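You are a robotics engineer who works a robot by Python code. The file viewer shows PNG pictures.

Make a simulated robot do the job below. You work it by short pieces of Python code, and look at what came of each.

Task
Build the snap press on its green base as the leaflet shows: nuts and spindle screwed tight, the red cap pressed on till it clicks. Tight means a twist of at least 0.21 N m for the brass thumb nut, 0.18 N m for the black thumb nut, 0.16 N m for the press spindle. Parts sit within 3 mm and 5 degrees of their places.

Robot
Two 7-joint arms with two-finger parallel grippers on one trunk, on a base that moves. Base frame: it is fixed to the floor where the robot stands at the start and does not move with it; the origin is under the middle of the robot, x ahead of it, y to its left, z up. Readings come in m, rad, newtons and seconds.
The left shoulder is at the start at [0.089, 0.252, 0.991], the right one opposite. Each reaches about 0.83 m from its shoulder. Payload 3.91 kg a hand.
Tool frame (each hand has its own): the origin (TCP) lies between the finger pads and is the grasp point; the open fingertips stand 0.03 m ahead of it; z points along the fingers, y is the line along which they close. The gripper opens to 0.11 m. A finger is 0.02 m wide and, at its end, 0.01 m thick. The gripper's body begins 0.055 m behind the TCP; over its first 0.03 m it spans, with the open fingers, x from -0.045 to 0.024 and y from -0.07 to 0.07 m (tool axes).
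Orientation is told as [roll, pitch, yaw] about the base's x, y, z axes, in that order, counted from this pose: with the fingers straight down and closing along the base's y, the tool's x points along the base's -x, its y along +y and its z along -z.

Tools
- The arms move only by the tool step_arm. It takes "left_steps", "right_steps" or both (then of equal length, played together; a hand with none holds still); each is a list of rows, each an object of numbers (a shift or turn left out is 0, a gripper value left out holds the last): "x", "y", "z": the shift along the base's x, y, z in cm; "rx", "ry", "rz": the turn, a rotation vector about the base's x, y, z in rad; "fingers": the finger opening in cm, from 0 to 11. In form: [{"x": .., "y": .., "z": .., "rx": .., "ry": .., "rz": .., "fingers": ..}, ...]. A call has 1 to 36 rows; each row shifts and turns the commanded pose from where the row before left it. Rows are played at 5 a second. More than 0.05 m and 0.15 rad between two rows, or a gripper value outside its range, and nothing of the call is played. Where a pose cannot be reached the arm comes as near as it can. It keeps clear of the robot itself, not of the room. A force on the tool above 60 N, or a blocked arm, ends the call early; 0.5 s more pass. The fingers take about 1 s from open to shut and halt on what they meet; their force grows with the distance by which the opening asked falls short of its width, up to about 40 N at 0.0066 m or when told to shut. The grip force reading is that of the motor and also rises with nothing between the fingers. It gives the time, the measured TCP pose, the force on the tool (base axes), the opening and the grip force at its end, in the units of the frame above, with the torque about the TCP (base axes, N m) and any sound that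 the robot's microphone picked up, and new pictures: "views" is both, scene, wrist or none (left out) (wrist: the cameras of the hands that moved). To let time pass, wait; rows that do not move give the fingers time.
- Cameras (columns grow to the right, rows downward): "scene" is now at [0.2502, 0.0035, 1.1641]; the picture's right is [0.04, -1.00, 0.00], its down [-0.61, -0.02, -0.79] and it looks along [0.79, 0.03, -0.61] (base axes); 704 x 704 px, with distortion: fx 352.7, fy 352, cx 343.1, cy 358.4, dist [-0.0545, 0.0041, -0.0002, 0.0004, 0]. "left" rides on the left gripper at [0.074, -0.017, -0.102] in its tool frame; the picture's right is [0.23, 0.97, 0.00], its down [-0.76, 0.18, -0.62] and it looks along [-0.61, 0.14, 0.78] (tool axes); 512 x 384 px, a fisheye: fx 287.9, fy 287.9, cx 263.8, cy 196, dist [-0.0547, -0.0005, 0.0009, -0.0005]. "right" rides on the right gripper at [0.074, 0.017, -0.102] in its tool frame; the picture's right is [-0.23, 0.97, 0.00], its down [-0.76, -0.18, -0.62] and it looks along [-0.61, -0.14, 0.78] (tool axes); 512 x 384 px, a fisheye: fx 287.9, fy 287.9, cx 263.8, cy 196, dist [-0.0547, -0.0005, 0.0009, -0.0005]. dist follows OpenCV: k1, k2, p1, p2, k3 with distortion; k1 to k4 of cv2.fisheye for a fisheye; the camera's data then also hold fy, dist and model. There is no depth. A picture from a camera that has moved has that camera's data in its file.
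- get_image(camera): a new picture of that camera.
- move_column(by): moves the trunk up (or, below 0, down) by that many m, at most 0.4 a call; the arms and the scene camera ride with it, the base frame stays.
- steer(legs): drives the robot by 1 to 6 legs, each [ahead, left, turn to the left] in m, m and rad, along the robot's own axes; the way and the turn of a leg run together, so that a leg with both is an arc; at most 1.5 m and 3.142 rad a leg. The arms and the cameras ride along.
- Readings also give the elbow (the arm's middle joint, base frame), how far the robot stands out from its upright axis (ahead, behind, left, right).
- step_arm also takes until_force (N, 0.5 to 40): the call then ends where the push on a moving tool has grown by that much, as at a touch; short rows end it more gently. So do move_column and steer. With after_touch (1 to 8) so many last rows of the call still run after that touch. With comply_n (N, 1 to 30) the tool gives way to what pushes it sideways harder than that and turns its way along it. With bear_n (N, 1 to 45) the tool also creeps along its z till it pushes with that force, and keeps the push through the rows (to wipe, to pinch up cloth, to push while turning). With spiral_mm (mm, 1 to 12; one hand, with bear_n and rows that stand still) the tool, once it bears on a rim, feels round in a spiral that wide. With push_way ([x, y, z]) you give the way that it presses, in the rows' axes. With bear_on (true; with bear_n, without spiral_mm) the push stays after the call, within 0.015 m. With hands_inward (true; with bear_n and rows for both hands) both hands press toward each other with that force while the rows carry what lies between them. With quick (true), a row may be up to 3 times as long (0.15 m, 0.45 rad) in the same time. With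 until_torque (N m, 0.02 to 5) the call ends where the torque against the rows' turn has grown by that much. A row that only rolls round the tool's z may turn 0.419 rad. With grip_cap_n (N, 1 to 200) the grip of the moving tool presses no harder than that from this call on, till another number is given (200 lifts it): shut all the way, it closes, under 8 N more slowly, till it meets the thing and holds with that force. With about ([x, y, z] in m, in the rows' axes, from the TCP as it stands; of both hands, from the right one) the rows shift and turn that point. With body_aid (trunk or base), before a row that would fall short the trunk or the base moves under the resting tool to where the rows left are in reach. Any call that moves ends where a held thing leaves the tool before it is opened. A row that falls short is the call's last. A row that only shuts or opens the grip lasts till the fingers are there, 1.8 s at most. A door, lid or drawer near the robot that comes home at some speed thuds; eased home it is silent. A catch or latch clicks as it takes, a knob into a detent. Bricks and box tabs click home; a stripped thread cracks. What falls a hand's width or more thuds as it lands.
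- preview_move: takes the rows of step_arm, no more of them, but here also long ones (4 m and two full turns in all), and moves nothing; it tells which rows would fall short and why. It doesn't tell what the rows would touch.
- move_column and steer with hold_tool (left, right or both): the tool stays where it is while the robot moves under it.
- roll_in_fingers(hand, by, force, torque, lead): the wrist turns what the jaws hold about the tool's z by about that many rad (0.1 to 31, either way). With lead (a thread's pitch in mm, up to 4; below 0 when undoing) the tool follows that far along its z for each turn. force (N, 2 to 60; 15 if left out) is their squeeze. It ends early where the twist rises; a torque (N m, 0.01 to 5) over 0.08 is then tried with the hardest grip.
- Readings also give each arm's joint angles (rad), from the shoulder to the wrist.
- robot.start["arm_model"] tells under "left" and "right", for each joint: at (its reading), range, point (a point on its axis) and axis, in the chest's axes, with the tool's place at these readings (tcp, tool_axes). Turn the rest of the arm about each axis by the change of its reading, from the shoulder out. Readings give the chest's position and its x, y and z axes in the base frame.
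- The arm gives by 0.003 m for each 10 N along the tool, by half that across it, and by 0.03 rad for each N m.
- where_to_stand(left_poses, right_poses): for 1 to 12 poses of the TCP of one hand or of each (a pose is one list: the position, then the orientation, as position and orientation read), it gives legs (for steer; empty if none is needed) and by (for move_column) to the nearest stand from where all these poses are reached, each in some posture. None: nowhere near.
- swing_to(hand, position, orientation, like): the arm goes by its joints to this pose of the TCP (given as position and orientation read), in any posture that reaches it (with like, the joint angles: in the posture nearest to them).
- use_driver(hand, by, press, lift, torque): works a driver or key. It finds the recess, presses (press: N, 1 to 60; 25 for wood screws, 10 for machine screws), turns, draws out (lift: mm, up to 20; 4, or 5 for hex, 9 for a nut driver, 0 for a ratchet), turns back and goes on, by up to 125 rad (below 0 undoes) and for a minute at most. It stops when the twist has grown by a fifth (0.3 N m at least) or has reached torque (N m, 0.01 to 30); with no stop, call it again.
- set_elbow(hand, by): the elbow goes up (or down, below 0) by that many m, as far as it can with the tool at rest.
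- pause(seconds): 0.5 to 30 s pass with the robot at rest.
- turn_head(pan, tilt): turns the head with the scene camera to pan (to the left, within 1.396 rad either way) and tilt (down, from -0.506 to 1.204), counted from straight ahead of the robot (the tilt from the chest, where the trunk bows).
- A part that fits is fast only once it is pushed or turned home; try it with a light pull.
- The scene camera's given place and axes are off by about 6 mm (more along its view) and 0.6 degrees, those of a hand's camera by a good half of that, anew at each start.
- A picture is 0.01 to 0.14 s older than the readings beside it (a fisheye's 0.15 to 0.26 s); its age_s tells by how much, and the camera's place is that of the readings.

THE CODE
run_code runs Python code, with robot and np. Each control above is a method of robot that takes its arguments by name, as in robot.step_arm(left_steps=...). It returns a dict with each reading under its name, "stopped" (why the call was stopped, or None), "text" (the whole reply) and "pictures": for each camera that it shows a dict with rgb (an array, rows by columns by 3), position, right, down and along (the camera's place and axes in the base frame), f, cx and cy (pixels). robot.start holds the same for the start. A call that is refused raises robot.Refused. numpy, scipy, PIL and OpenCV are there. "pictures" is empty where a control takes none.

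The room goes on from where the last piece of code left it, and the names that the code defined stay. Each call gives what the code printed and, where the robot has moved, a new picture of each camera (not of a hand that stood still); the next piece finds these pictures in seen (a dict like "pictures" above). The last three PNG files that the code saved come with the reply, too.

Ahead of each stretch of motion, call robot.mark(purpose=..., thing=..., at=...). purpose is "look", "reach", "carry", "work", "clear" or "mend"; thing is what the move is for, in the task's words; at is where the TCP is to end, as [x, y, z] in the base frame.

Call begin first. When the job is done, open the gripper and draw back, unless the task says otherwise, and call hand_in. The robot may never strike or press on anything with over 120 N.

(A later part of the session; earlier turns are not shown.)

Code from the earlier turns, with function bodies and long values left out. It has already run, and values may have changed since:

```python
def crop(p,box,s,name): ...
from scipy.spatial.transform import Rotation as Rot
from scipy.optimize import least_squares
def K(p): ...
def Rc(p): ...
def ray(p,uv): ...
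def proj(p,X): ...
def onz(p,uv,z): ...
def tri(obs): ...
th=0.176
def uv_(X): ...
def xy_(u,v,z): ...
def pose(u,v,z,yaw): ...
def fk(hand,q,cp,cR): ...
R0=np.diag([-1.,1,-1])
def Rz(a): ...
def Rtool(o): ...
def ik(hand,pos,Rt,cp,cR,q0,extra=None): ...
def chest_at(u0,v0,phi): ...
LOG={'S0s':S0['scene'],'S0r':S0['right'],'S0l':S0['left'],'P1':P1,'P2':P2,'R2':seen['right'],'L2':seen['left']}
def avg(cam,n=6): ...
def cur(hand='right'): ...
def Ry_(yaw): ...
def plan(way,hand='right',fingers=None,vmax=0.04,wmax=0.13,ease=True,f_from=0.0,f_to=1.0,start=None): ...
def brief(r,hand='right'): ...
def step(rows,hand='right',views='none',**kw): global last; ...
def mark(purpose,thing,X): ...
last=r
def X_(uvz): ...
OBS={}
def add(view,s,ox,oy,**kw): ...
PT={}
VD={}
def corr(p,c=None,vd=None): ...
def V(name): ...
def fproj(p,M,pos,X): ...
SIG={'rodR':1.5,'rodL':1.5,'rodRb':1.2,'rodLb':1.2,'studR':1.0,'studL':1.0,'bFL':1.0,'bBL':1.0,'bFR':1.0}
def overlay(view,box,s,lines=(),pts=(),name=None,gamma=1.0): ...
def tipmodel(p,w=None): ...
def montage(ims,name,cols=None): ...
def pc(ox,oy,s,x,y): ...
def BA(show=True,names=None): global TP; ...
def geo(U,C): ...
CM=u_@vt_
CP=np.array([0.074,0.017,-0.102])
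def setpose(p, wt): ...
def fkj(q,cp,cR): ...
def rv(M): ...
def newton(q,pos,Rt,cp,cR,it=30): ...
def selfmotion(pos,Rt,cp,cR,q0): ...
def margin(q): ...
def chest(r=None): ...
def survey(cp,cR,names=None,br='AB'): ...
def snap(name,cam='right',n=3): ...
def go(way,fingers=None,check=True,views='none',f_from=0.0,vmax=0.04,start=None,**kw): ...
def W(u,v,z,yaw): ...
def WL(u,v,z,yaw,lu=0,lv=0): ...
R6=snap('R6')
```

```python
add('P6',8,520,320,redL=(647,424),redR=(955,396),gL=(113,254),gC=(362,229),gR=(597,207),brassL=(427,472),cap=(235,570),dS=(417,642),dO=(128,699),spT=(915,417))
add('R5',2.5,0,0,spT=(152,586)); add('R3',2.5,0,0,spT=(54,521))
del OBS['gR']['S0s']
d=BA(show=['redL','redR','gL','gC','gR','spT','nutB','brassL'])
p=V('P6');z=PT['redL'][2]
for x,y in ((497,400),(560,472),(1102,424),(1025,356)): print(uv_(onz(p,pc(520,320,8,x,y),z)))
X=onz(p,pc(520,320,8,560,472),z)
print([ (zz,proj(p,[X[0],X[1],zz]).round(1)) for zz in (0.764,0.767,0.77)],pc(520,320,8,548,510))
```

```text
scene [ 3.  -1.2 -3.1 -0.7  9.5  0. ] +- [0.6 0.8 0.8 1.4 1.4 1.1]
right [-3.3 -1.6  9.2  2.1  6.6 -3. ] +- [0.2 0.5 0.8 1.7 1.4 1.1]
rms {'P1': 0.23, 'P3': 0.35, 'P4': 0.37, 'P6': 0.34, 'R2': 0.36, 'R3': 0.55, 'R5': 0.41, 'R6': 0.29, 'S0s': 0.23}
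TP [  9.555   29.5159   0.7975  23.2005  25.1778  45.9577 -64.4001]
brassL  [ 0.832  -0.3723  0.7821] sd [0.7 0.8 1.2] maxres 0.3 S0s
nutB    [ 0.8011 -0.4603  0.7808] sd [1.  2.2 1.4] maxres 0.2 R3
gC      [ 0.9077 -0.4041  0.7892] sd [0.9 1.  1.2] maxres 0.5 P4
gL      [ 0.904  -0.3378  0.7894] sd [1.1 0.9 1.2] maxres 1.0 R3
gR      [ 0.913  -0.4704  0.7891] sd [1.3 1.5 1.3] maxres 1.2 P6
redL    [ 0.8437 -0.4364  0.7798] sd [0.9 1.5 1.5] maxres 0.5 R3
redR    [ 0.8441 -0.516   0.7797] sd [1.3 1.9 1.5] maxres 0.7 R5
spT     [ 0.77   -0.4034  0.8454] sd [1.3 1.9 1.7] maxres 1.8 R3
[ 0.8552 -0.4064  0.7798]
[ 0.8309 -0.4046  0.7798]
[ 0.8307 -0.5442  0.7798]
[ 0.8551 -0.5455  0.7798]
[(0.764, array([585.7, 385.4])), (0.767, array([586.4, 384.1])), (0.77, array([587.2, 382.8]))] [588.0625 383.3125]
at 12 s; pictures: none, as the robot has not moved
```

```python
cp,cR=chest(); qc=np.array(last['right_joint angles'])
T=xy_(0.843,-0.46,0.86)
sm=selfmotion(T,Ry_(-1.57),cp,cR,np.array([1.2,2.4,-1.5,1.6,-0.75,1.0,-1.8]))
qT=min([x for x in sm if margin(x[0])>0],key=lambda x:abs(x[0][0]-1.25))[0];print(qT,margin(qT))
for s in np.linspace(0,1,9):
    p_,T_,pts,J=fkj(qc+(qT-qc)*s,cp,cR); print(uv_(p_).round(3),uv_(T_[:,2]).round(2),uv_(pts[3]).round(2))
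```

```text
[ 1.2373  2.4537 -1.4874  1.6334 -0.7913  1.0341 -1.7441] 0.11189053543267491
[ 0.851 -0.252  0.898] [ 0.    0.01 -1.  ] [ 0.61 -0.44  1.03]
[ 0.848 -0.266  0.878] [-0.07  0.04 -1.  ] [ 0.61 -0.45  1.05]
[ 0.845 -0.284  0.861] [-0.12  0.08 -0.99] [ 0.6  -0.44  1.06]
[ 0.843 -0.305  0.848] [-0.15  0.11 -0.98] [ 0.59 -0.44  1.08]
[ 0.841 -0.329  0.84 ] [-0.15  0.12 -0.98] [ 0.58 -0.44  1.1 ]
[ 0.84  -0.357  0.836] [-0.14  0.13 -0.98] [ 0.58 -0.43  1.12]
[ 0.84  -0.389  0.837] [-0.1   0.11 -0.99] [ 0.58 -0.42  1.15]
[ 0.841 -0.423  0.845] [-0.06  0.07 -1.  ] [ 0.58 -0.41  1.17]
[ 0.843 -0.46   0.86 ] [-0.  0. -1.] [ 0.58 -0.39  1.19]
at 12 s; pictures: none, as the robot has not moved
```

```python
r=go([W(0.845,-0.38,0.885,-1.55),W(0.843,-0.472,0.845,-1.571)],fingers=3.4)
R7=snap('R7')
def circ(X,r,n=40):
    a=np.linspace(0,2*np.pi,n); return np.array(X)+np.c_[r*np.cos(a),r*np.sin(a),0*a]
overlay('R7',(60,0,460,290),3.4,pts=[PT[k] for k in('redL','redR','gL','gC','gR','brassL','nutB','brassR','spT')],name='a.png')
```

```text
t 14.3 uvz [ 0.8403 -0.4743  0.8459] ori [ 0.003  0.005 -1.569] F(uvz) [-0.4 -0.1 -0.2] T [ 0.02 -0.02  0.01] w 0.034 gf 0.0
   q [2.103, 2.377, -1.44, 1.597, -1.492, 1.628, -1.506] elbow [ 0.533 -0.465  1.014] chest z 1.001 stopped: None
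   >> right joints allow a turn about the tool's z of: [4.538, -1.396]
at 14 s; pictures: scene, right, a.png
```

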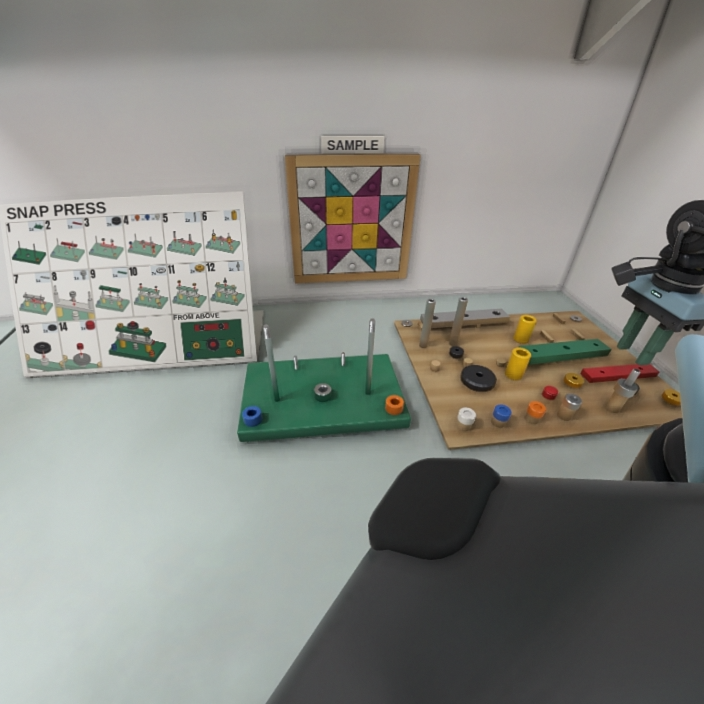

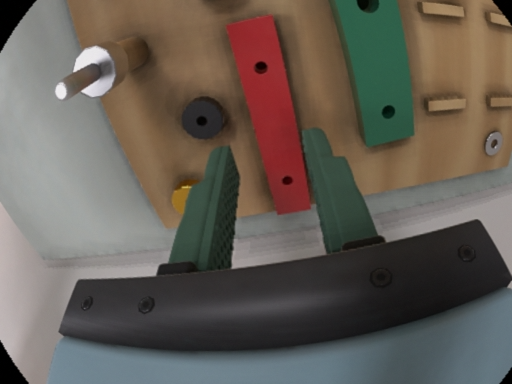

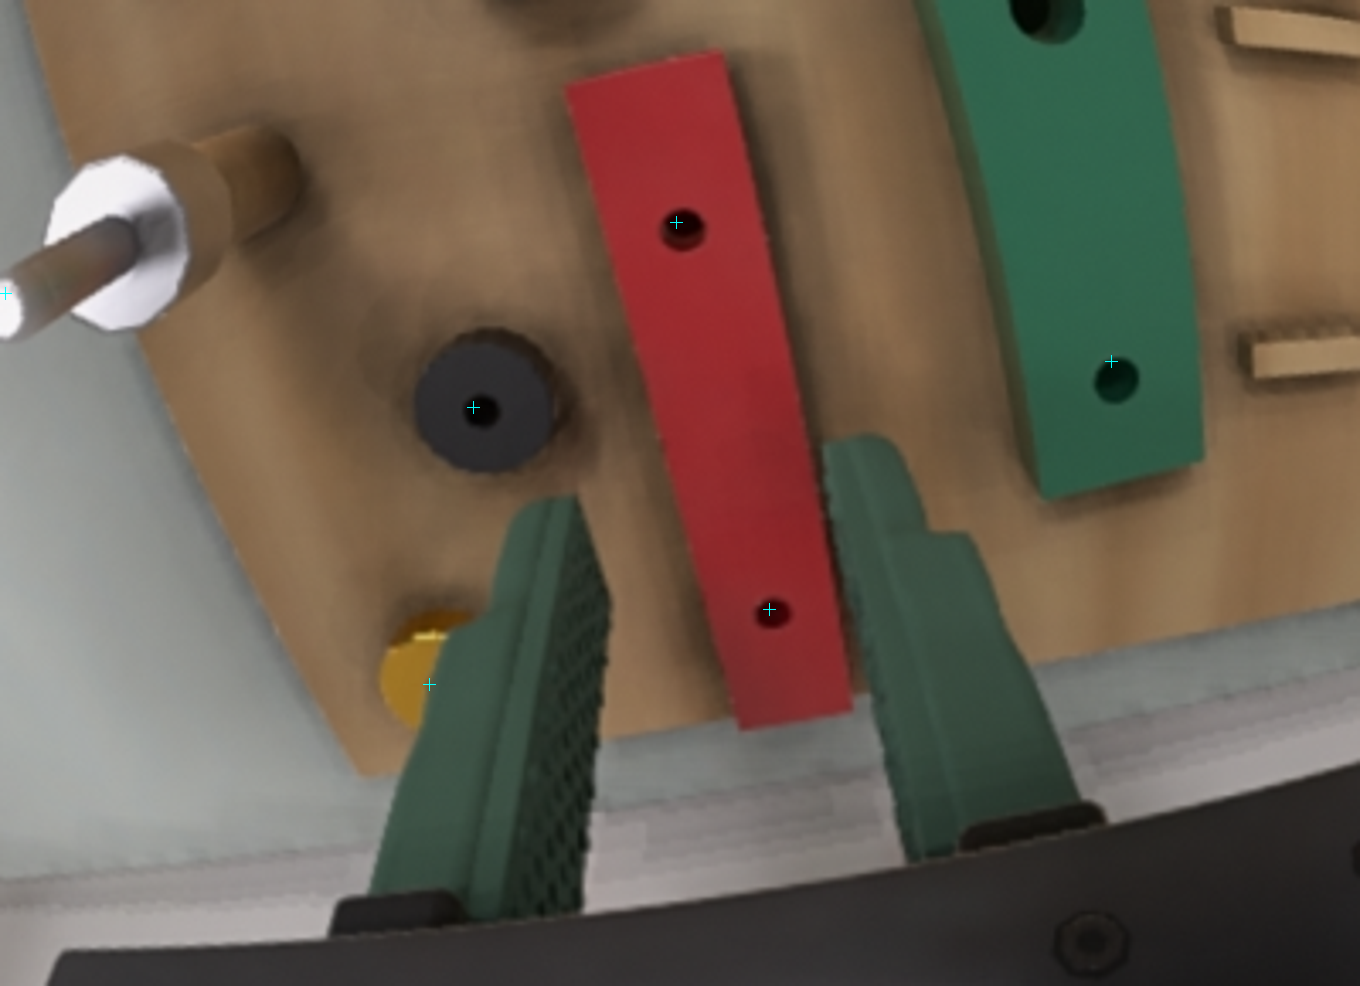

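```python
from scipy.ndimage import map_coordinates,gaussian_filter
from scipy.optimize import minimize
def pj(p,X): return fproj(p,Rc(p),np.array(p['position']),np.array(X,float).reshape(-1,3))
def samp(img,uv): return np.stack([map_coordinates(img[...,c],[uv[:,1],uv[:,0]],order=1,mode='nearest') for c in range(3)],1)
def fitcirc(view,X,r,search=0.002,arc=None,freer=True,axes=None):
    p=V(view) if isinstance(view,str) else view
    img=gaussian_filter(np.sqrt(p['rgb']/255.),(0.6,0.6,0)); X=np.array(X,float)
    a=np.linspace(0,2*np.pi,48,endpoint=False) if arc is None else np.linspace(arc[0],arc[1],48)
    ax=np.eye(3)[:2] if axes is None else np.array(axes)
    E=np.c_[np.cos(a),np.sin(a)]@ax; h=np.linalg.norm(X-p['position'])/p['f']*0.8; M=Rc(p); pos=np.array(p['position'])
    def sc(x):
        C=X+x[:2]@ax;rr=r+(x[2] if freer else 0)
        uv=fproj(p,M,pos,np.r_[C+E*(rr+h),C+E*(rr-h)]);s=samp(img,uv)
        return -np.sqrt(np.linalg.norm(s[:48]-s[48:],axis=1)+1e-3).mean()
    g=np.arange(-search,search+1e-9,min(h*0.8,search/2))
    best=min(((sc(np.array([i,j,k])),i,j,k) for i in g for j in g for k in ((-h,0,h) if freer else (0,))))
    x0=np.array(best[1:]);s=minimize(sc,x0,method='Nelder-Mead',options=dict(initial_simplex=np.r_[[x0],x0+np.eye(3)*h/2],xatol=1e-5,fatol=1e-5))
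    C=X+s.x[:2]@ax
    return C,r+(s.x[2] if freer else 0),-s.fun
def auto(view,name,r,search=0.002,arc=None,keep=True,freer=True):
    C,rr,q=fitcirc(view,PT[name],r,search,arc,freer); uv=pj(V(view),C)[0]
    print(view,name,uv_(C),'r %.2f mm'%(rr*1000),'q %.2f'%q,'shift',(uv_(C-PT[name])*1000).round(1)[:2])
    if keep: OBS.setdefault(name,{})[view]=uv
    return C,rr
add('R7',3.4,60,0,redL=(683,229),redR=(772,612),gR=(1117,380),gC=(1047,9),nutB=(482,410),spT=(7,308),bFR=(360,777))
add('R7',1,0,0,washR=(493.5,143.5))
for v in ('R3','R5','S0s','P4','P6'):
    SIG[('gR',v)]=1.5;SIG[('gL',v)]=1.5
SIG['spT']=1.0
d=BA(show=['redL','redR','gL','gC','gR','spT','nutB','washR','bFR','brassR'])
auto('R7','redL',0.0033);auto('R7','redR',0.0033);auto('R7','gR',0.004);auto('R7','nutB',0.0025,keep=False);auto('R7','nutB',0.011,keep=False);auto('R7','washR',0.01,keep=False)
p=V('R7');z=PT['redL'][2]
for x,y in ((566,88),(723,52),(853,709),(739,730)): print(uv_(onz(p,pc(60,0,3.4,x,y),z)))
print(uv_(p['tcp']),uv_(p['tcp0']))
```

```text
scene [ 2.7 -1.3 -3.3 -0.9 10.2  0.2] +- [0.5 0.8 0.8 1.3 1.2 1. ]
right [-3.3 -1.6  9.   1.4  7.  -3.1] +- [0.2 0.5 0.8 1.6 1.2 1. ]
rms {'P1': 0.25, 'P3': 0.36, 'P4': 0.37, 'P6': 0.41, 'R2': 0.36, 'R3': 0.6, 'R5': 0.45, 'R6': 0.29, 'R7': 0.25, 'S0s': 0.26}
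TP [  9.576   29.5244   0.849   23.3065  25.1901  45.9834 -64.4882]
nutB    [ 0.8021 -0.461   0.7802] sd [0.5 0.7 1.2] maxres 0.5 R5
gC      [ 0.909  -0.4067  0.7874] sd [0.5 0.5 1.1] maxres 0.6 S0s
gL      [ 0.9065 -0.3393  0.7875] sd [1.7 1.1 1.1] maxres 1.8 R3
gR      [ 0.9146 -0.4744  0.7874] sd [0.6 0.7 1.1] maxres 1.1 P6
redL    [ 0.8443 -0.4376  0.7793] sd [0.4 0.6 1.2] maxres 0.5 R6
redR    [ 0.8444 -0.5169  0.7792] sd [0.5 0.9 1.2] maxres 0.7 R5
brassR  [ 0.7708 -0.5182  0.7817] sd [1.8 1.3 1.2] maxres 0.0 S0s
washR   [ 1.0351 -0.5229  0.7686] sd [2.2 1.1 1.7] maxres 0.3 S0s
bFR     [ 0.7304 -0.5536  0.7647] sd [1.  1.2 1.3] maxres 0.8 S0s
spT     [ 0.7695 -0.4048  0.8453] sd [0.8 0.6 1.2] maxres 1.8 R3
R7 redL [ 0.8443 -0.4379  0.7793] r 3.49 mm q 0.55 shift [-0.  -0.3]
R7 redR [ 0.8445 -0.5173  0.7792] r 3.29 mm q 0.53 shift [ 0.1 -0.4]
R7 gR [ 0.9145 -0.4746  0.7874] r 4.29 mm q 0.54 shift [-0.1 -0.2]
R7 nutB [ 0.8021 -0.4612  0.7802] r 2.95 mm q 0.51 shift [-0.  -0.1]
R7 nutB [ 0.8021 -0.4609  0.7802] r 12.88 mm q 0.28 shift [0.  0.1]
R7 washR [ 1.0351 -0.5226  0.7686] r 11.85 mm q 0.34 shift [-0.   0.2]
[ 0.8319 -0.4087  0.7793]
[ 0.8574 -0.4086  0.7793]
[ 0.8574 -0.5461  0.7793]
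[ 0.8319 -0.5464  0.7793]
[ 0.8408 -0.4744  0.8455] [ 0.8403 -0.4743  0.8459]
at 14 s; pictures: none, as the robot has not moved
```

```python
def fused(name): return (LOG[name]['tcp'],LOG[name]['Rt'])
r=go([W(0.8445,-0.4774,0.818,-1.571),W(0.8445,-0.4774,0.800,-1.571)],start=fused('R7'),vmax=0.015,until_force=10)
r=step([dict(fingers=0.0)])
R8=snap('R8')
overlay('R8',(110,0,410,290),4,name='a.png')
```

```text
t 16.6 uvz [ 0.846  -0.4758  0.7987] ori [ 0.    -0.007 -1.579] F(uvz) [ 0.5 -0.5  0.3] T [-0.03  0.02  0.  ] w 0.034 gf 0.2
   q [2.164, 2.356, -1.585, 1.59, -1.552, 1.532, -1.491] elbow [ 0.539 -0.466  1.   ] chest z 1.0049 stopped: None
   >> right joints allow a turn about the tool's z of: [4.538, -1.396]
t 17.2 uvz [ 0.8459 -0.4758  0.7988] ori [-0.003 -0.005 -1.581] F(uvz) [ 0.  -0.4  0.9] T [ 0.03 -0.01 -0.01] w 0.0251 gf 40.3
   q [2.162, 2.356, -1.583, 1.59, -1.55, 1.534, -1.491] elbow [ 0.539 -0.466  1.   ] chest z 1.0049 stopped: None
   >> right joints allow a turn about the tool's z of: [4.538, -1.396]
at 17 s; pictures: scene, right, a.png
```

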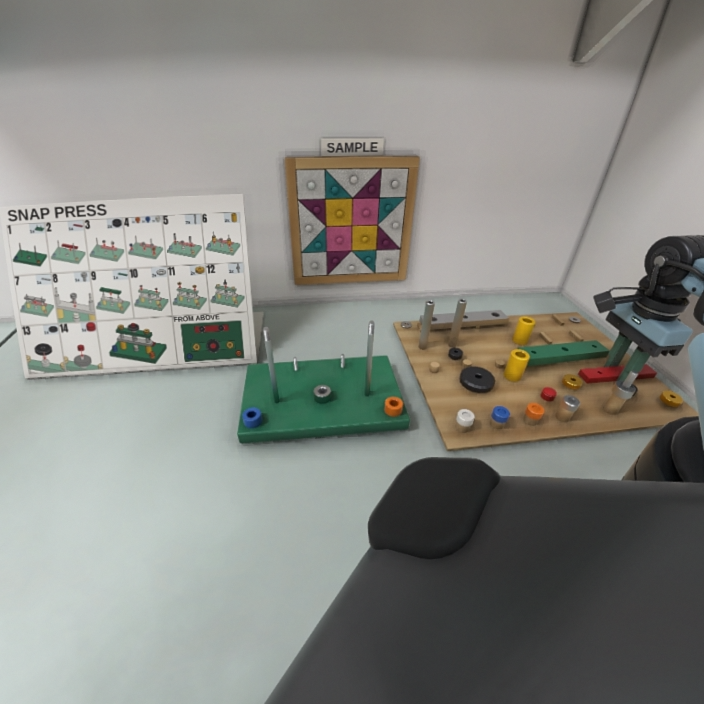

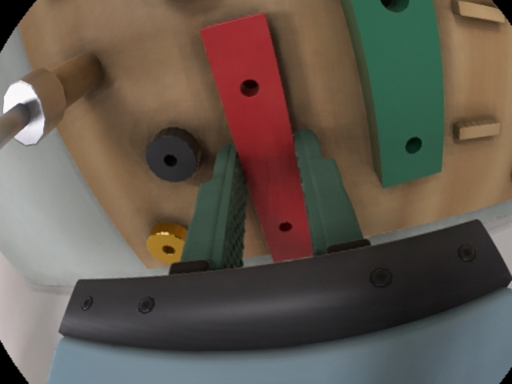

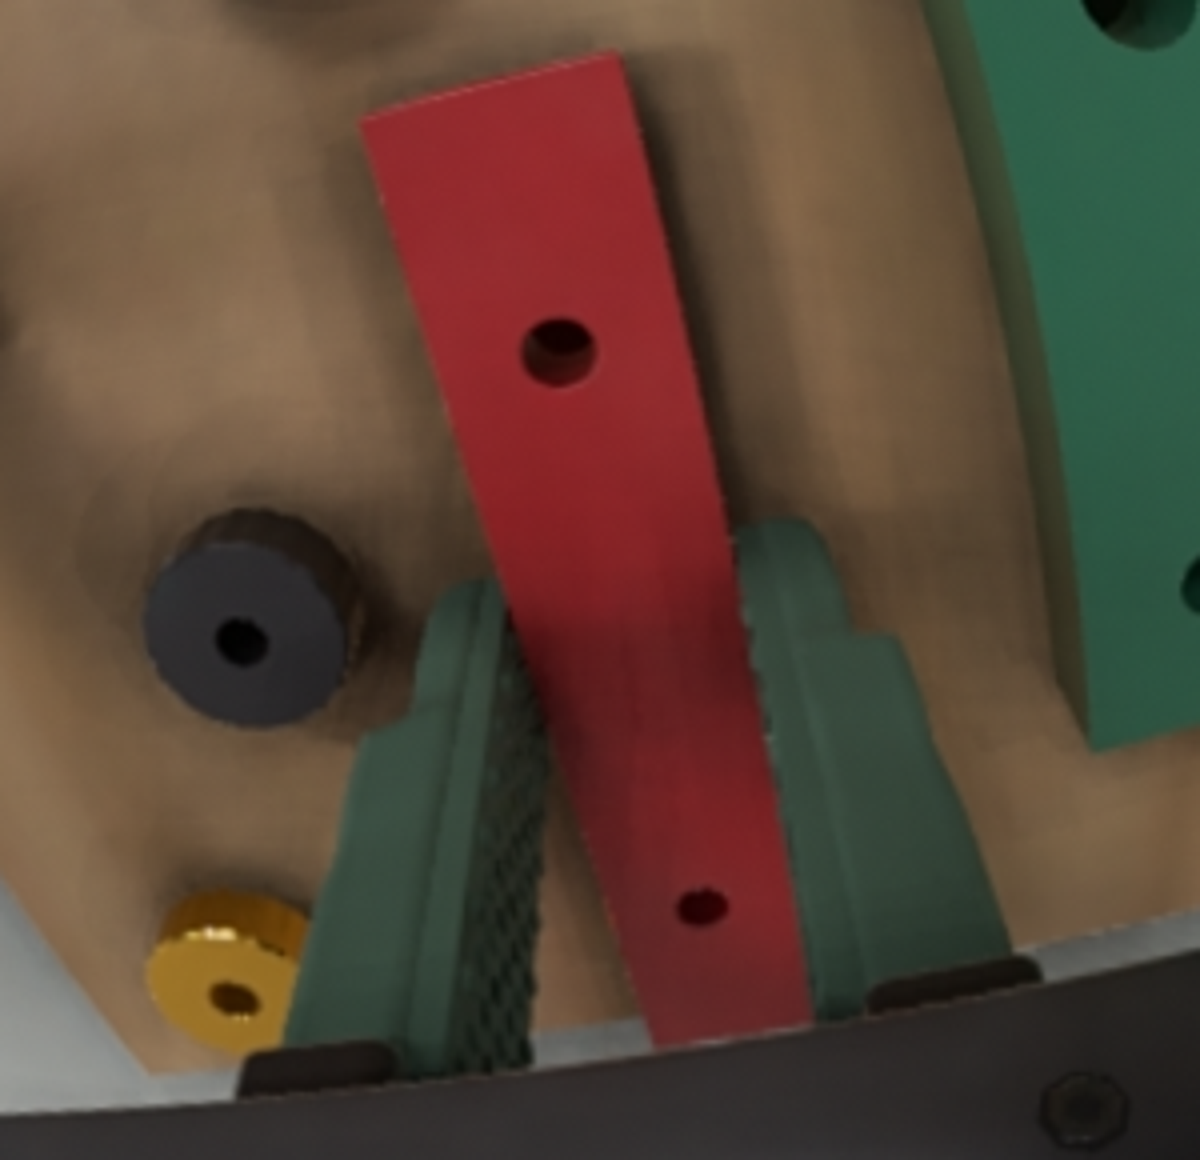

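```python
add('R8',4,110,0,nutB=(242,641),brassR=(234,998),bFR=(149,1073),gR=(1214,582))
auto('R8','gR',0.0043);auto('R8','nutB',0.003)
d=BA(show=['nutB','brassR','gR'])
def toolview(name):
    """the hand camera with the tool's frame as the world"""
    p=dict(LOG[name]); p['position']=CP.copy(); p['right'],p['down'],p['along']=CM; return corr(p)
def truepose(name):
    p=V(name); t=toolview(name); Rt=Rc(p).T@Rc(t); return np.array(p['position'])-Rt@t['position'],Rt
tv=toolview('R8'); tp,tR=truepose('R8'); print(uv_(tp),Rot.from_matrix(tR@R0.T).as_euler('xyz')-[0,0,th])
zt=tp[2]-PT['redL'][2]
for z in (zt,zt+0.001):
    h=[fitcirc(tv,onz(tv,pc(110,0,4,*q),z),0.0035) for q in((559,352),(702,906))]
    print(z,h,np.linalg.norm(h[0][0]-h[1][0]))
way=[W(0.846,-0.476,0.84,-1.571),W(0.86,-0.42,0.885,-1.571),W(0.885,-0.2,0.90,-1.571),W(0.906,-0.03,0.895,-1.571),W(0.906,0.055,0.875,-1.571)]
print(robot.preview_move(right_steps=plan(way))['text'])
```

```text
R8 gR [ 0.9142 -0.4726  0.7874] r 4.28 mm q 0.50 shift [-0.4  1.8]
R8 nutB [ 0.8017 -0.4601  0.7802] r 3.07 mm q 0.52 shift [-0.4  1. ]
scene [ 2.8 -1.4 -3.3 -1.3  9.8  0.3] +- [0.5 0.8 0.8 1.3 1.1 1. ]
right [-3.3 -1.5  9.1  2.3  7.1 -3.2] +- [0.2 0.5 0.8 1.5 1.1 1. ]
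rms {'P1': 0.26, 'P3': 0.36, 'P4': 0.37, 'P6': 0.37, 'R2': 0.37, 'R3': 0.59, 'R5': 0.45, 'R6': 0.29, 'R7': 0.28, 'R8': 0.3, 'S0s': 0.26}
TP [  9.563   29.532    0.8169  23.203   25.1762  45.964  -64.4276]
nutB    [ 0.8019 -0.4605  0.7803] sd [0.4 0.6 1.1] maxres 0.5 R5
gR      [ 0.9145 -0.4736  0.7871] sd [0.5 0.6 1.1] maxres 1.1 P6
brassR  [ 0.7723 -0.5189  0.7809] sd [0.5 0.7 1. ] maxres 0.2 P1
[ 0.8467 -0.4755  0.7983] [-0.0033 -0.0056 -1.5803]
0.01937655373006042 [(array([ 0.0386, -0.0002,  0.0194]), np.float64(0.003658715367183678), np.float64(0.5241146625865597)), (array([-0.0408, -0.    ,  0.0194]), np.float64(0.0032994804453557736), np.float64(0.4989405524129551))] 0.07937151080247243
0.02037655373006042 [(array([ 0.0383, -0.0003,  0.0204]), np.float64(0.003692530226171923), np.float64(0.5241062398723545)), (array([-0.0418, -0.0002,  0.0204]), np.float64(0.0033278177853603747), np.float64(0.4989398874286734))] 0.08007077368671921
every row is in reach
at 17 s; pictures: scene
```

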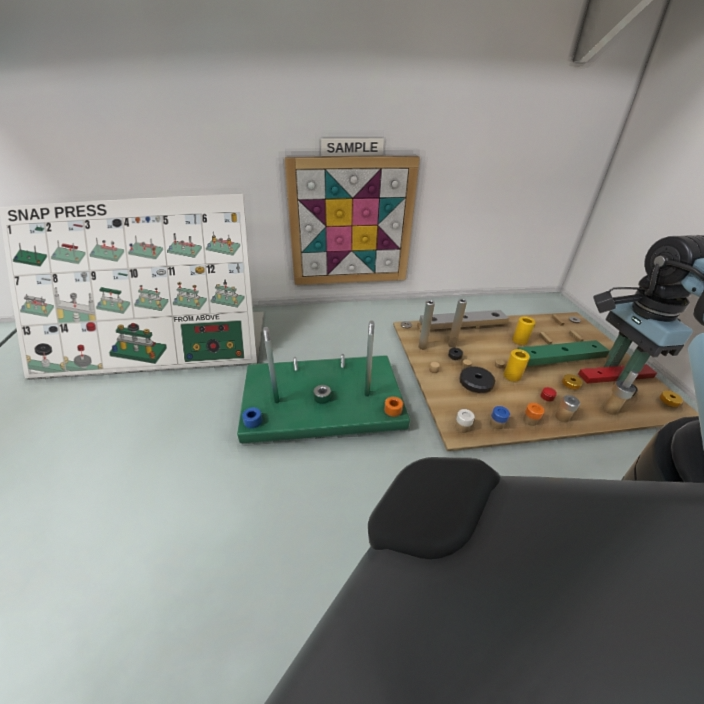

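```python
mark('carry','red bar',xy_(0.906,0.056,0.818))
way=[W(0.846,-0.476,0.835,-1.571),W(0.86,-0.42,0.88,-1.571),W(0.885,-0.2,0.90,-1.571),W(0.888,-0.02,0.895,-1.571),W(0.889,0.056,0.875,-1.571)]
r=go(way)
R9=snap('R9');P9=snap('P9','scene',5)
overlay('R9',(0,0,512,290),2.7,pts=[PT[k] for k in('sC','sO','studL','studR','rodRb','rodLb','rodR','rodL')],name='a.png')
```

```text
t 21.1 uvz [0.8905 0.0561 0.8768] ori [ 0.001  0.002 -1.565] F(uvz) [-0.3 -0.9 -1.1] T [-0.02  0.02  0.  ] w 0.025 gf 39.7
   q [1.941, 1.194, -1.012, 1.787, -1.599, 1.895, -0.175] elbow [ 0.814 -0.228  0.968] chest z 1.0027 stopped: None
   >> right joints allow a turn about the tool's z of: [3.142, -2.793]
at 21 s; pictures: scene, right, a.png
```

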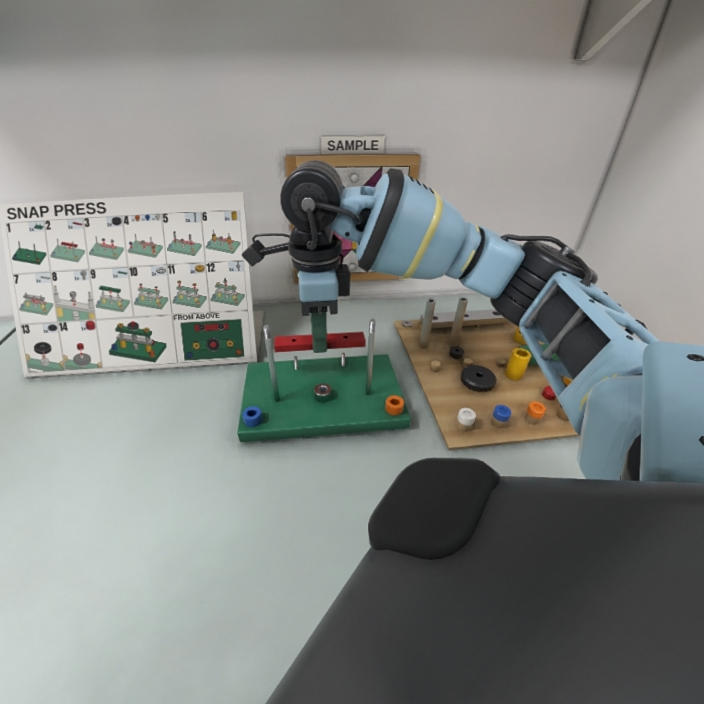

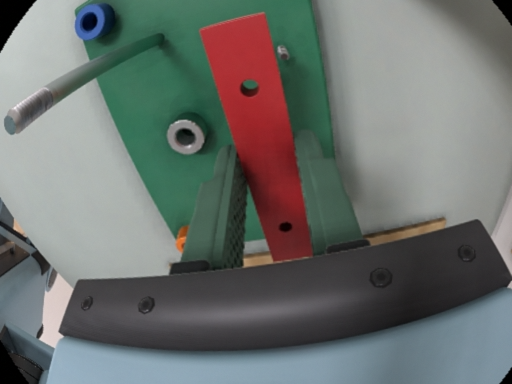

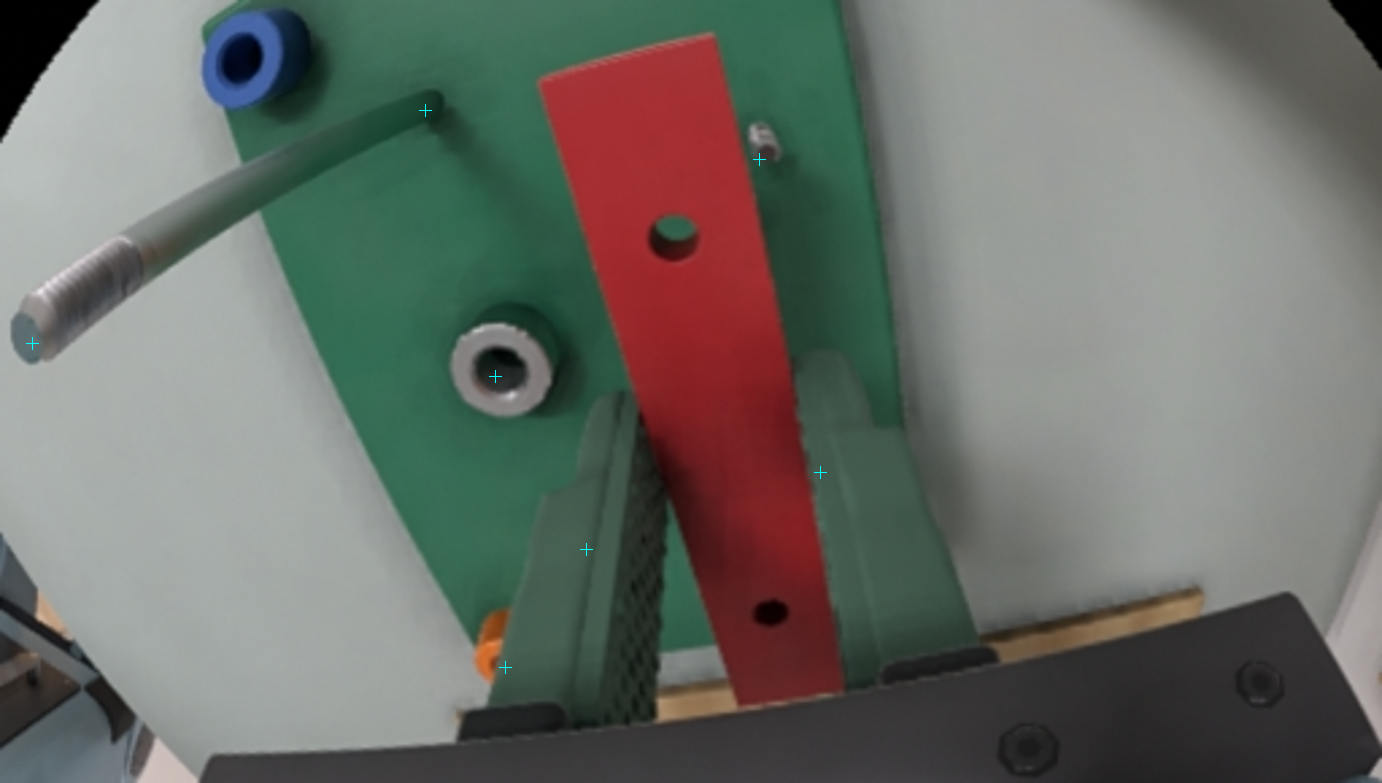

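```python
add('R9',2.7,0,0,sC=(502,369),sB=(241,61),rodL=(27,336),rodLb=(431,102),studL=(767,153),bBL=(1201,589))
SIG[('rodL','R9')]=0.7;SIG[('studL','R9')]=0.5
vp_fix=None
d=BA(show=['sC','sB','sO','studL','studR','rodL','rodR','rodLb'])
print(VD['R9']*1000)
tp,tR=truepose('R9'); print(uv_(tp),Rot.from_matrix(tR@R0.T).as_euler('xyz')-[0,0,th])
montage([overlay('R9',(263,35,303,75),14,lines=[circ(PT['studL'],.003),circ(PT['studL']*[1,1,0]+[0,0,.786],.003)]),overlay('R9',(163,112,213,162),11.2,lines=[circ(PT['sC'],.012),circ(PT['sC'],.005)])],'a.png')
HL=np.array([0.0384,0,0.020]);HR=np.array([-0.0414,0,0.020])
overlay('P9',(255,300,385,410),9,pts=[PT['studL'],PT['studR'],tp+tR@HL,tp+tR@HR,PT['rodL'],PT['rodR']],name='b.png')
```

```text
scene [ 2.7 -1.3 -2.9 -1.6 10.1  0.5] +- [0.5 0.8 0.7 1.2 1.1 1. ]
right [-3.2 -1.6  9.7  1.8  6.6 -2.4] +- [0.2 0.5 0.7 1.4 1.1 0.9]
rms {'P1': 0.25, 'P3': 0.59, 'P4': 0.37, 'P6': 0.38, 'R2': 0.48, 'R3': 0.62, 'R5': 0.46, 'R6': 0.29, 'R7': 0.29, 'R8': 0.36, 'R9': 0.5, 'S0s': 0.3}
TP [  9.4984  29.4875   0.6662  22.9592  25.1521  45.9286 -64.0351]
sO      [ 0.7946 -0.0469  0.8   ] sd [0.5 0.4 1. ] maxres 0.6 P4
sB      [0.7954 0.1579 0.7999] sd [0.4 0.4 1. ] maxres 0.6 R3
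sC      [0.8335 0.055  0.7992] sd [0.4 0.3 1. ] maxres 0.8 P3
rodR    [ 0.8334 -0.0149  0.9187] sd [0.6 0.5 1. ] maxres 1.7 R2
rodL    [0.8333 0.125  0.9188] sd [0.5 0.4 0.9] maxres 1.0 P3
rodLb   [0.8334 0.125  0.7845] sd [0.5 0.4 1.3] maxres 1.3 R3
studR   [0.9078 0.0147 0.8088] sd [1.1 0.7 1.2] maxres 0.6 R3
studL   [0.9079 0.0946 0.8088] sd [0.4 0.4 1.2] maxres 0.7 R5
[-0.1281  0.2743  0.2521 -0.9578 -0.2673 -0.0827]
[0.8905 0.0552 0.8759] [ 0.0002  0.0011 -1.5646]
at 21 s; pictures: a.png, b.png
```

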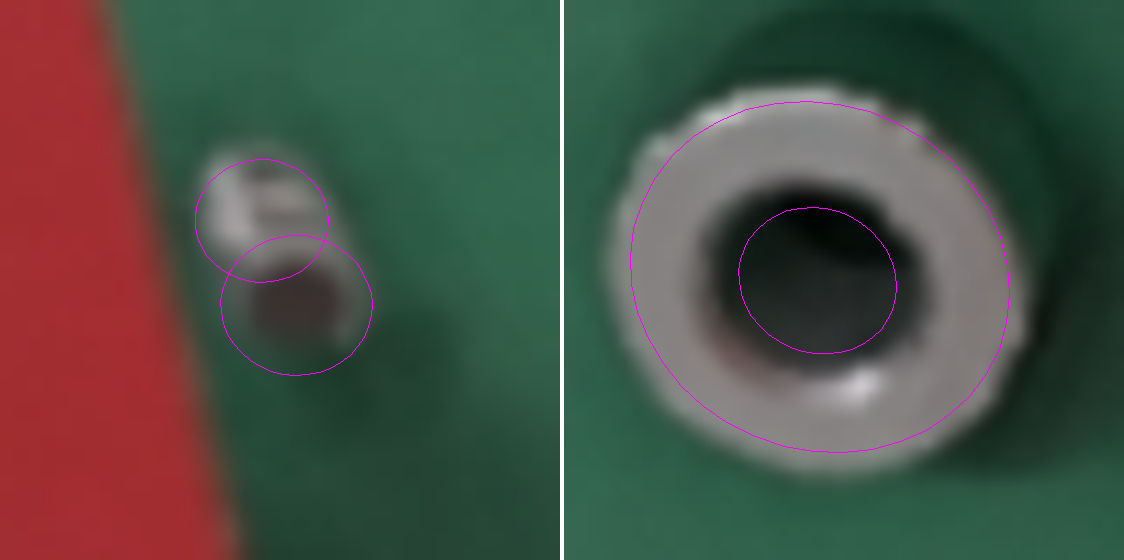

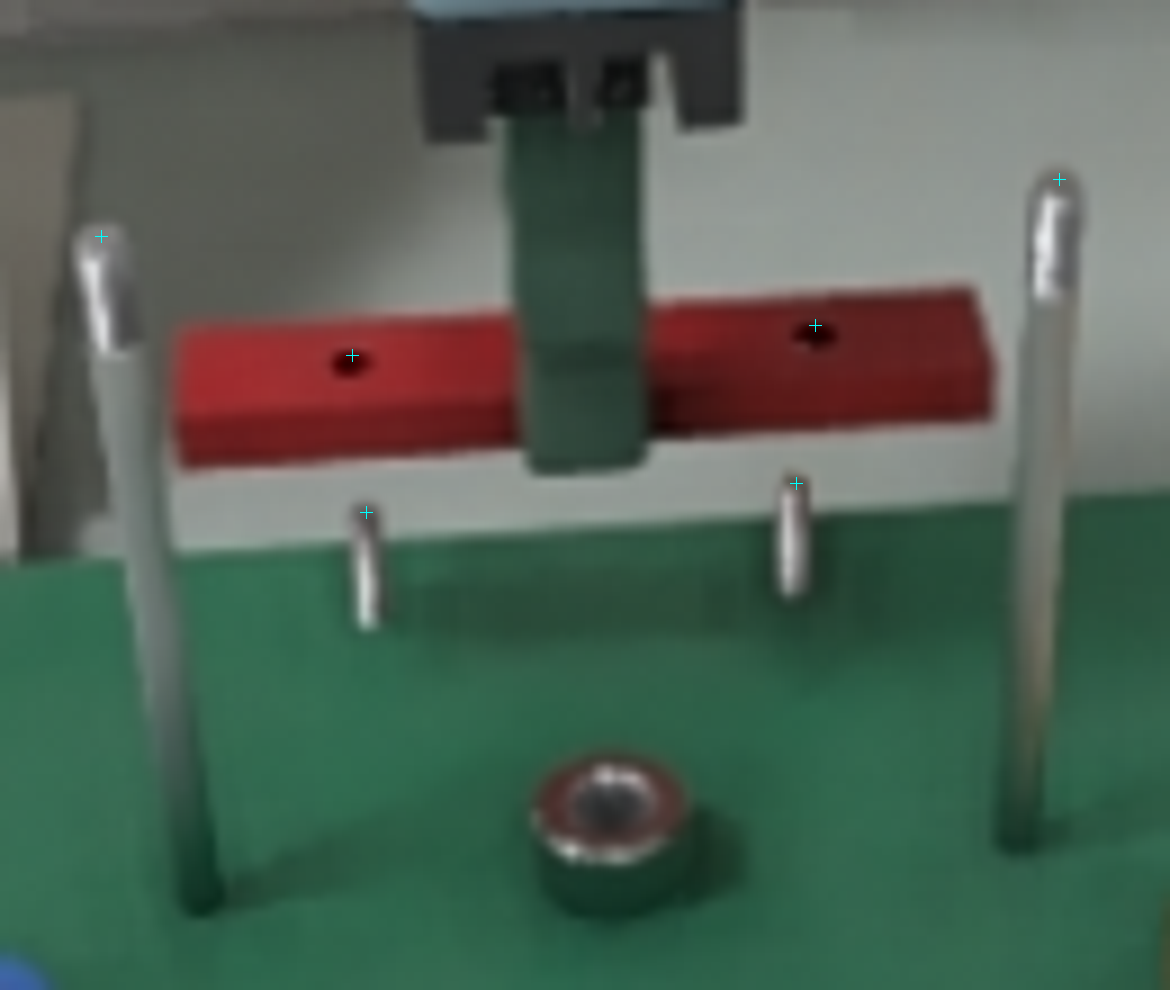

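```python
def loc(name,marks,sp=0.0008,sr=0.0015,verbose=True):
    """marks: {landmark: radius or pixel}; corrects this view's pose."""
    VD[name]=np.zeros(6); o={}
    for k,v in marks.items():
        if np.ndim(v)==0:
            C,rr,q=fitcirc(name,PT[k],v,0.0025); o[k]=pj(V(name),C)[0]
            if verbose: print('  ',k,'r %.2f q %.2f'%(rr*1000,q),(uv_(C-PT[k])*1000).round(1)[:2])
        else: o[k]=np.array(v,float)
    X=np.array([PT[k] for k in o]);uv=np.array(list(o.values()))
    f=lambda x: np.r_[((pj(corr(LOG[name],None,x),X)-uv)/0.5).ravel(),x[:3]/sp,x[3:]/sr]
    s=least_squares(f,np.zeros(6),x_scale=0.001); VD[name]=s.x
    tp,tR=truepose(name)
    print('loc',name,uv_(tp),(Rot.from_matrix(tR@R0.T).as_euler('xyz')-[0,0,th]).round(4),'res',(s.fun[:-6]*0.5).round(1))
    return tp,tR
r=robot.set_elbow(hand='right',by=0.07); last=r; brief(r)
r=go([W(0.9079,0.0562,0.848,-1.571)],vmax=0.012)
R10=snap('R10')
tp,tR=loc('R10',{'sC':0.013,'sB':0.013})
print('holes',uv_(tp+tR@HL),uv_(tp+tR@HR))
overlay('R10',(0,0,512,290),2.7,pts=[PT[k] for k in('sC','sB','studL','studR','rodLb','rodL')],name='a.png')
```

```text
t 22.8 uvz [0.8905 0.056  0.8769] ori [ 0.001  0.004 -1.563] F(uvz) [-0.5 -0.4 -0.7] T [ 0.02 -0.    0.01] w 0.025 gf 39.6
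   q [2.588, 1.23, -1.826, 1.787, -1.422, 1.649, -0.192] elbow [ 0.805 -0.24   1.034] chest z 1.004 stopped: None
t 24.1 uvz [0.907  0.0567 0.8452] ori [-0.003 -0.005 -1.572] F(uvz) [ 0.3 -0.7 -0.2] T [-0.02  0.   -0.01] w 0.025 gf 39.8
   q [2.522, 1.216, -1.84, 1.731, -1.457, 1.59, -0.229] elbow [ 0.807 -0.234  1.026] chest z 1.004 stopped: None
   >> right joints allow a turn about the tool's z of: [3.142, -2.793]
   sC r 12.95 q 0.50 [1.7 0.4]
   sB r 12.55 q 0.40 [ 2.9 -0.5]
loc R10 [0.9063 0.0568 0.8463] [-0.0035 -0.0046 -1.5723] res [ 0.2 -0.2 -0.6  0.2]
holes [0.9063 0.0951 0.8261] [0.9062 0.0153 0.8264]
at 24 s; pictures: scene, right, a.png
```

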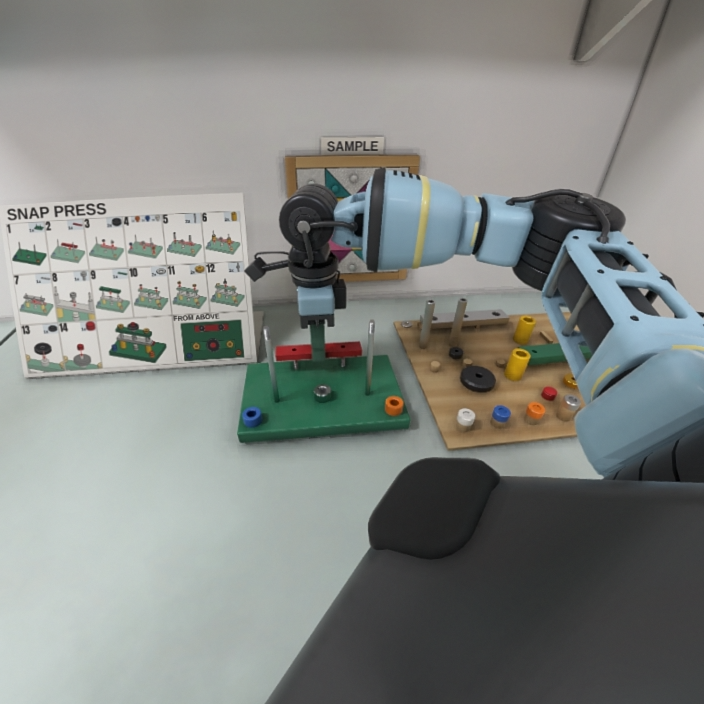

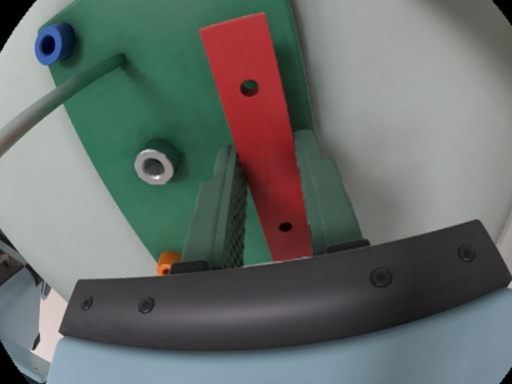

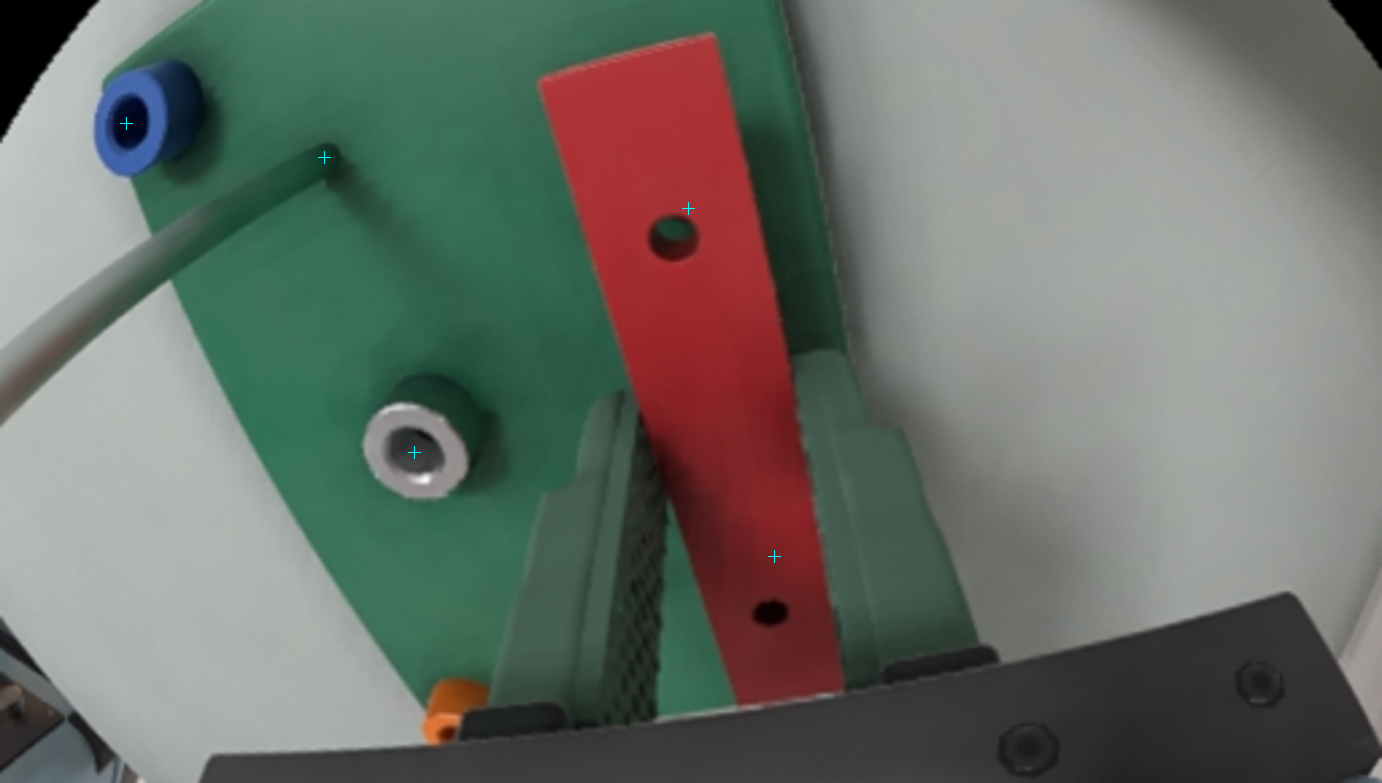

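```python
def rel(du=0,dv=0,dz=0,n=1,rz=0,**kw):
    d=xy_(du,dv,dz)*100/n
    return [dict(x=float(d[0]),y=float(d[1]),z=float(d[2]),rz=float(rz/n),**kw) for i in range(n)]
r=step(rel(0.0016,-0.0005,-0.002)+rel(dz=-0.031,n=10),until_force=7)
```

```text
t 27.1 uvz [0.9076 0.0552 0.8173] ori [-0.003 -0.005 -1.57 ] F(uvz) [-3.3  0.4 -0.1] T [-0.02  0.04  0.08] w 0.025 gf 40.2
   q [2.461, 1.222, -1.848, 1.733, -1.487, 1.531, -0.234] elbow [ 0.811 -0.235  1.019] chest z 1.004 stopped: stopped in row 11 (right hand): the force on the tool changed by as much as was asked; the commanded pose now lies on the row's line, as far along as the tool got
   >> right joints allow a turn about the tool's z of: [3.142, -2.793]
   >> stopped in row 11 (right hand): the force on the tool changed by as much as was asked; the commanded pose now lies on the row's line, as far along as the tool got
at 27 s; pictures: scene, right
```

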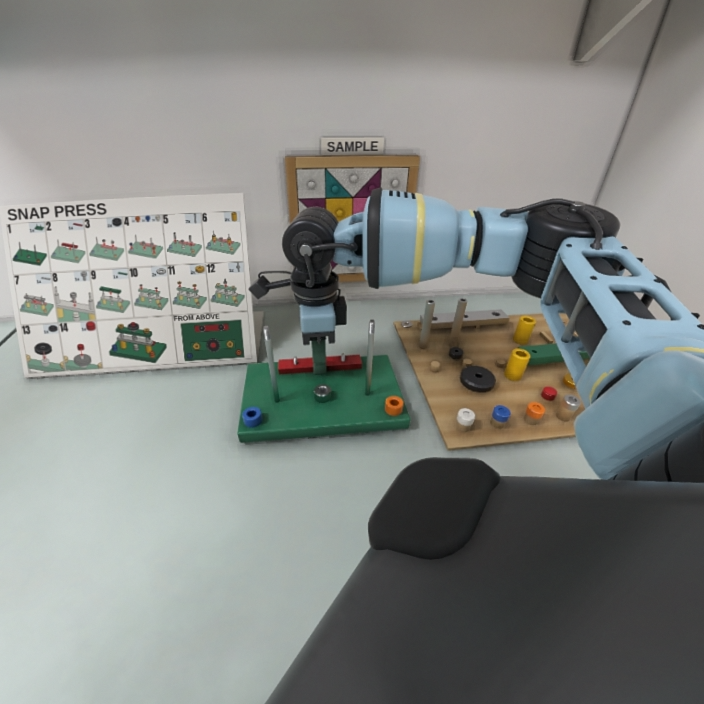

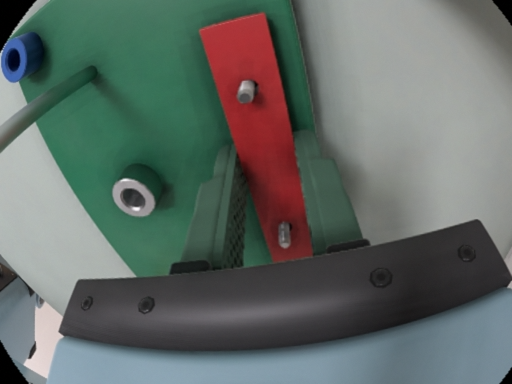

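```python
R11=snap('R11');P11=snap('P11','scene',5)
tp,tR=loc('R11',{'sC':0.013,'sB':0.013})
print('holes',uv_(tp+tR@HL),uv_(tp+tR@HR))
def T_(x,y,z): return tp+tR@np.array([x,y,z])
L=[[T_(x,0,z) for x in(-.06,.12)] for z in(-.055,-.075,-.095,-.115)]+[[T_(x,0,z) for z in(-.04,-.13)] for x in(-.045,0,.06,.08,.1)]
overlay('P11',(235,240,365,350),9,lines=L,name='a.png',gamma=0.6)
overlay('R11',(200,60,320,260),6,pts=[PT['studL'],PT['studR']],name='b.png')
for nm,o in (('leaf br',[('P4',(257,362)),('P3',(603,321))]),('leaf tr',[('P4',(243,195)),('S0s',(188,175))])): print(nm,uv_(tri([(V(a),b) for a,b in o])[0]))
print('cam low corner',[ (lambda P:P)(x) for x in [np.round(tri([ (dict(V(n),position=LOG[n]['Rt'].T@(V(n)['position']-LOG[n]['tcp']),right=LOG[n]['Rt'].T@V(n)['right'],down=LOG[n]['Rt'].T@V(n)['down'],along=LOG[n]['Rt'].T@V(n)['along']),uv) for n,uv in (('P4',pc(270,150,5,222,304)),('P5',pc(330,140,5,213,327)))])[0],4)]])
```

```text
sC r 13.17 q 0.49 [-1.8 -1.1]
   sB r 13.34 q 0.41 [-1.5  0.6]
loc R11 [0.9083 0.0557 0.8159] [-0.0024 -0.0046 -1.5691] res [ 0.3 -0.6 -0.1  0.5]
holes [0.9082 0.094  0.7958] [0.9083 0.0142 0.7961]
leaf br [0.9734 0.17   0.757 ]
leaf tr [1.1157 0.1683 1.0207]
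cam low corner [array([ 0.0901,  0.0116, -0.0989])]
at 27 s; pictures: a.png, b.png
```

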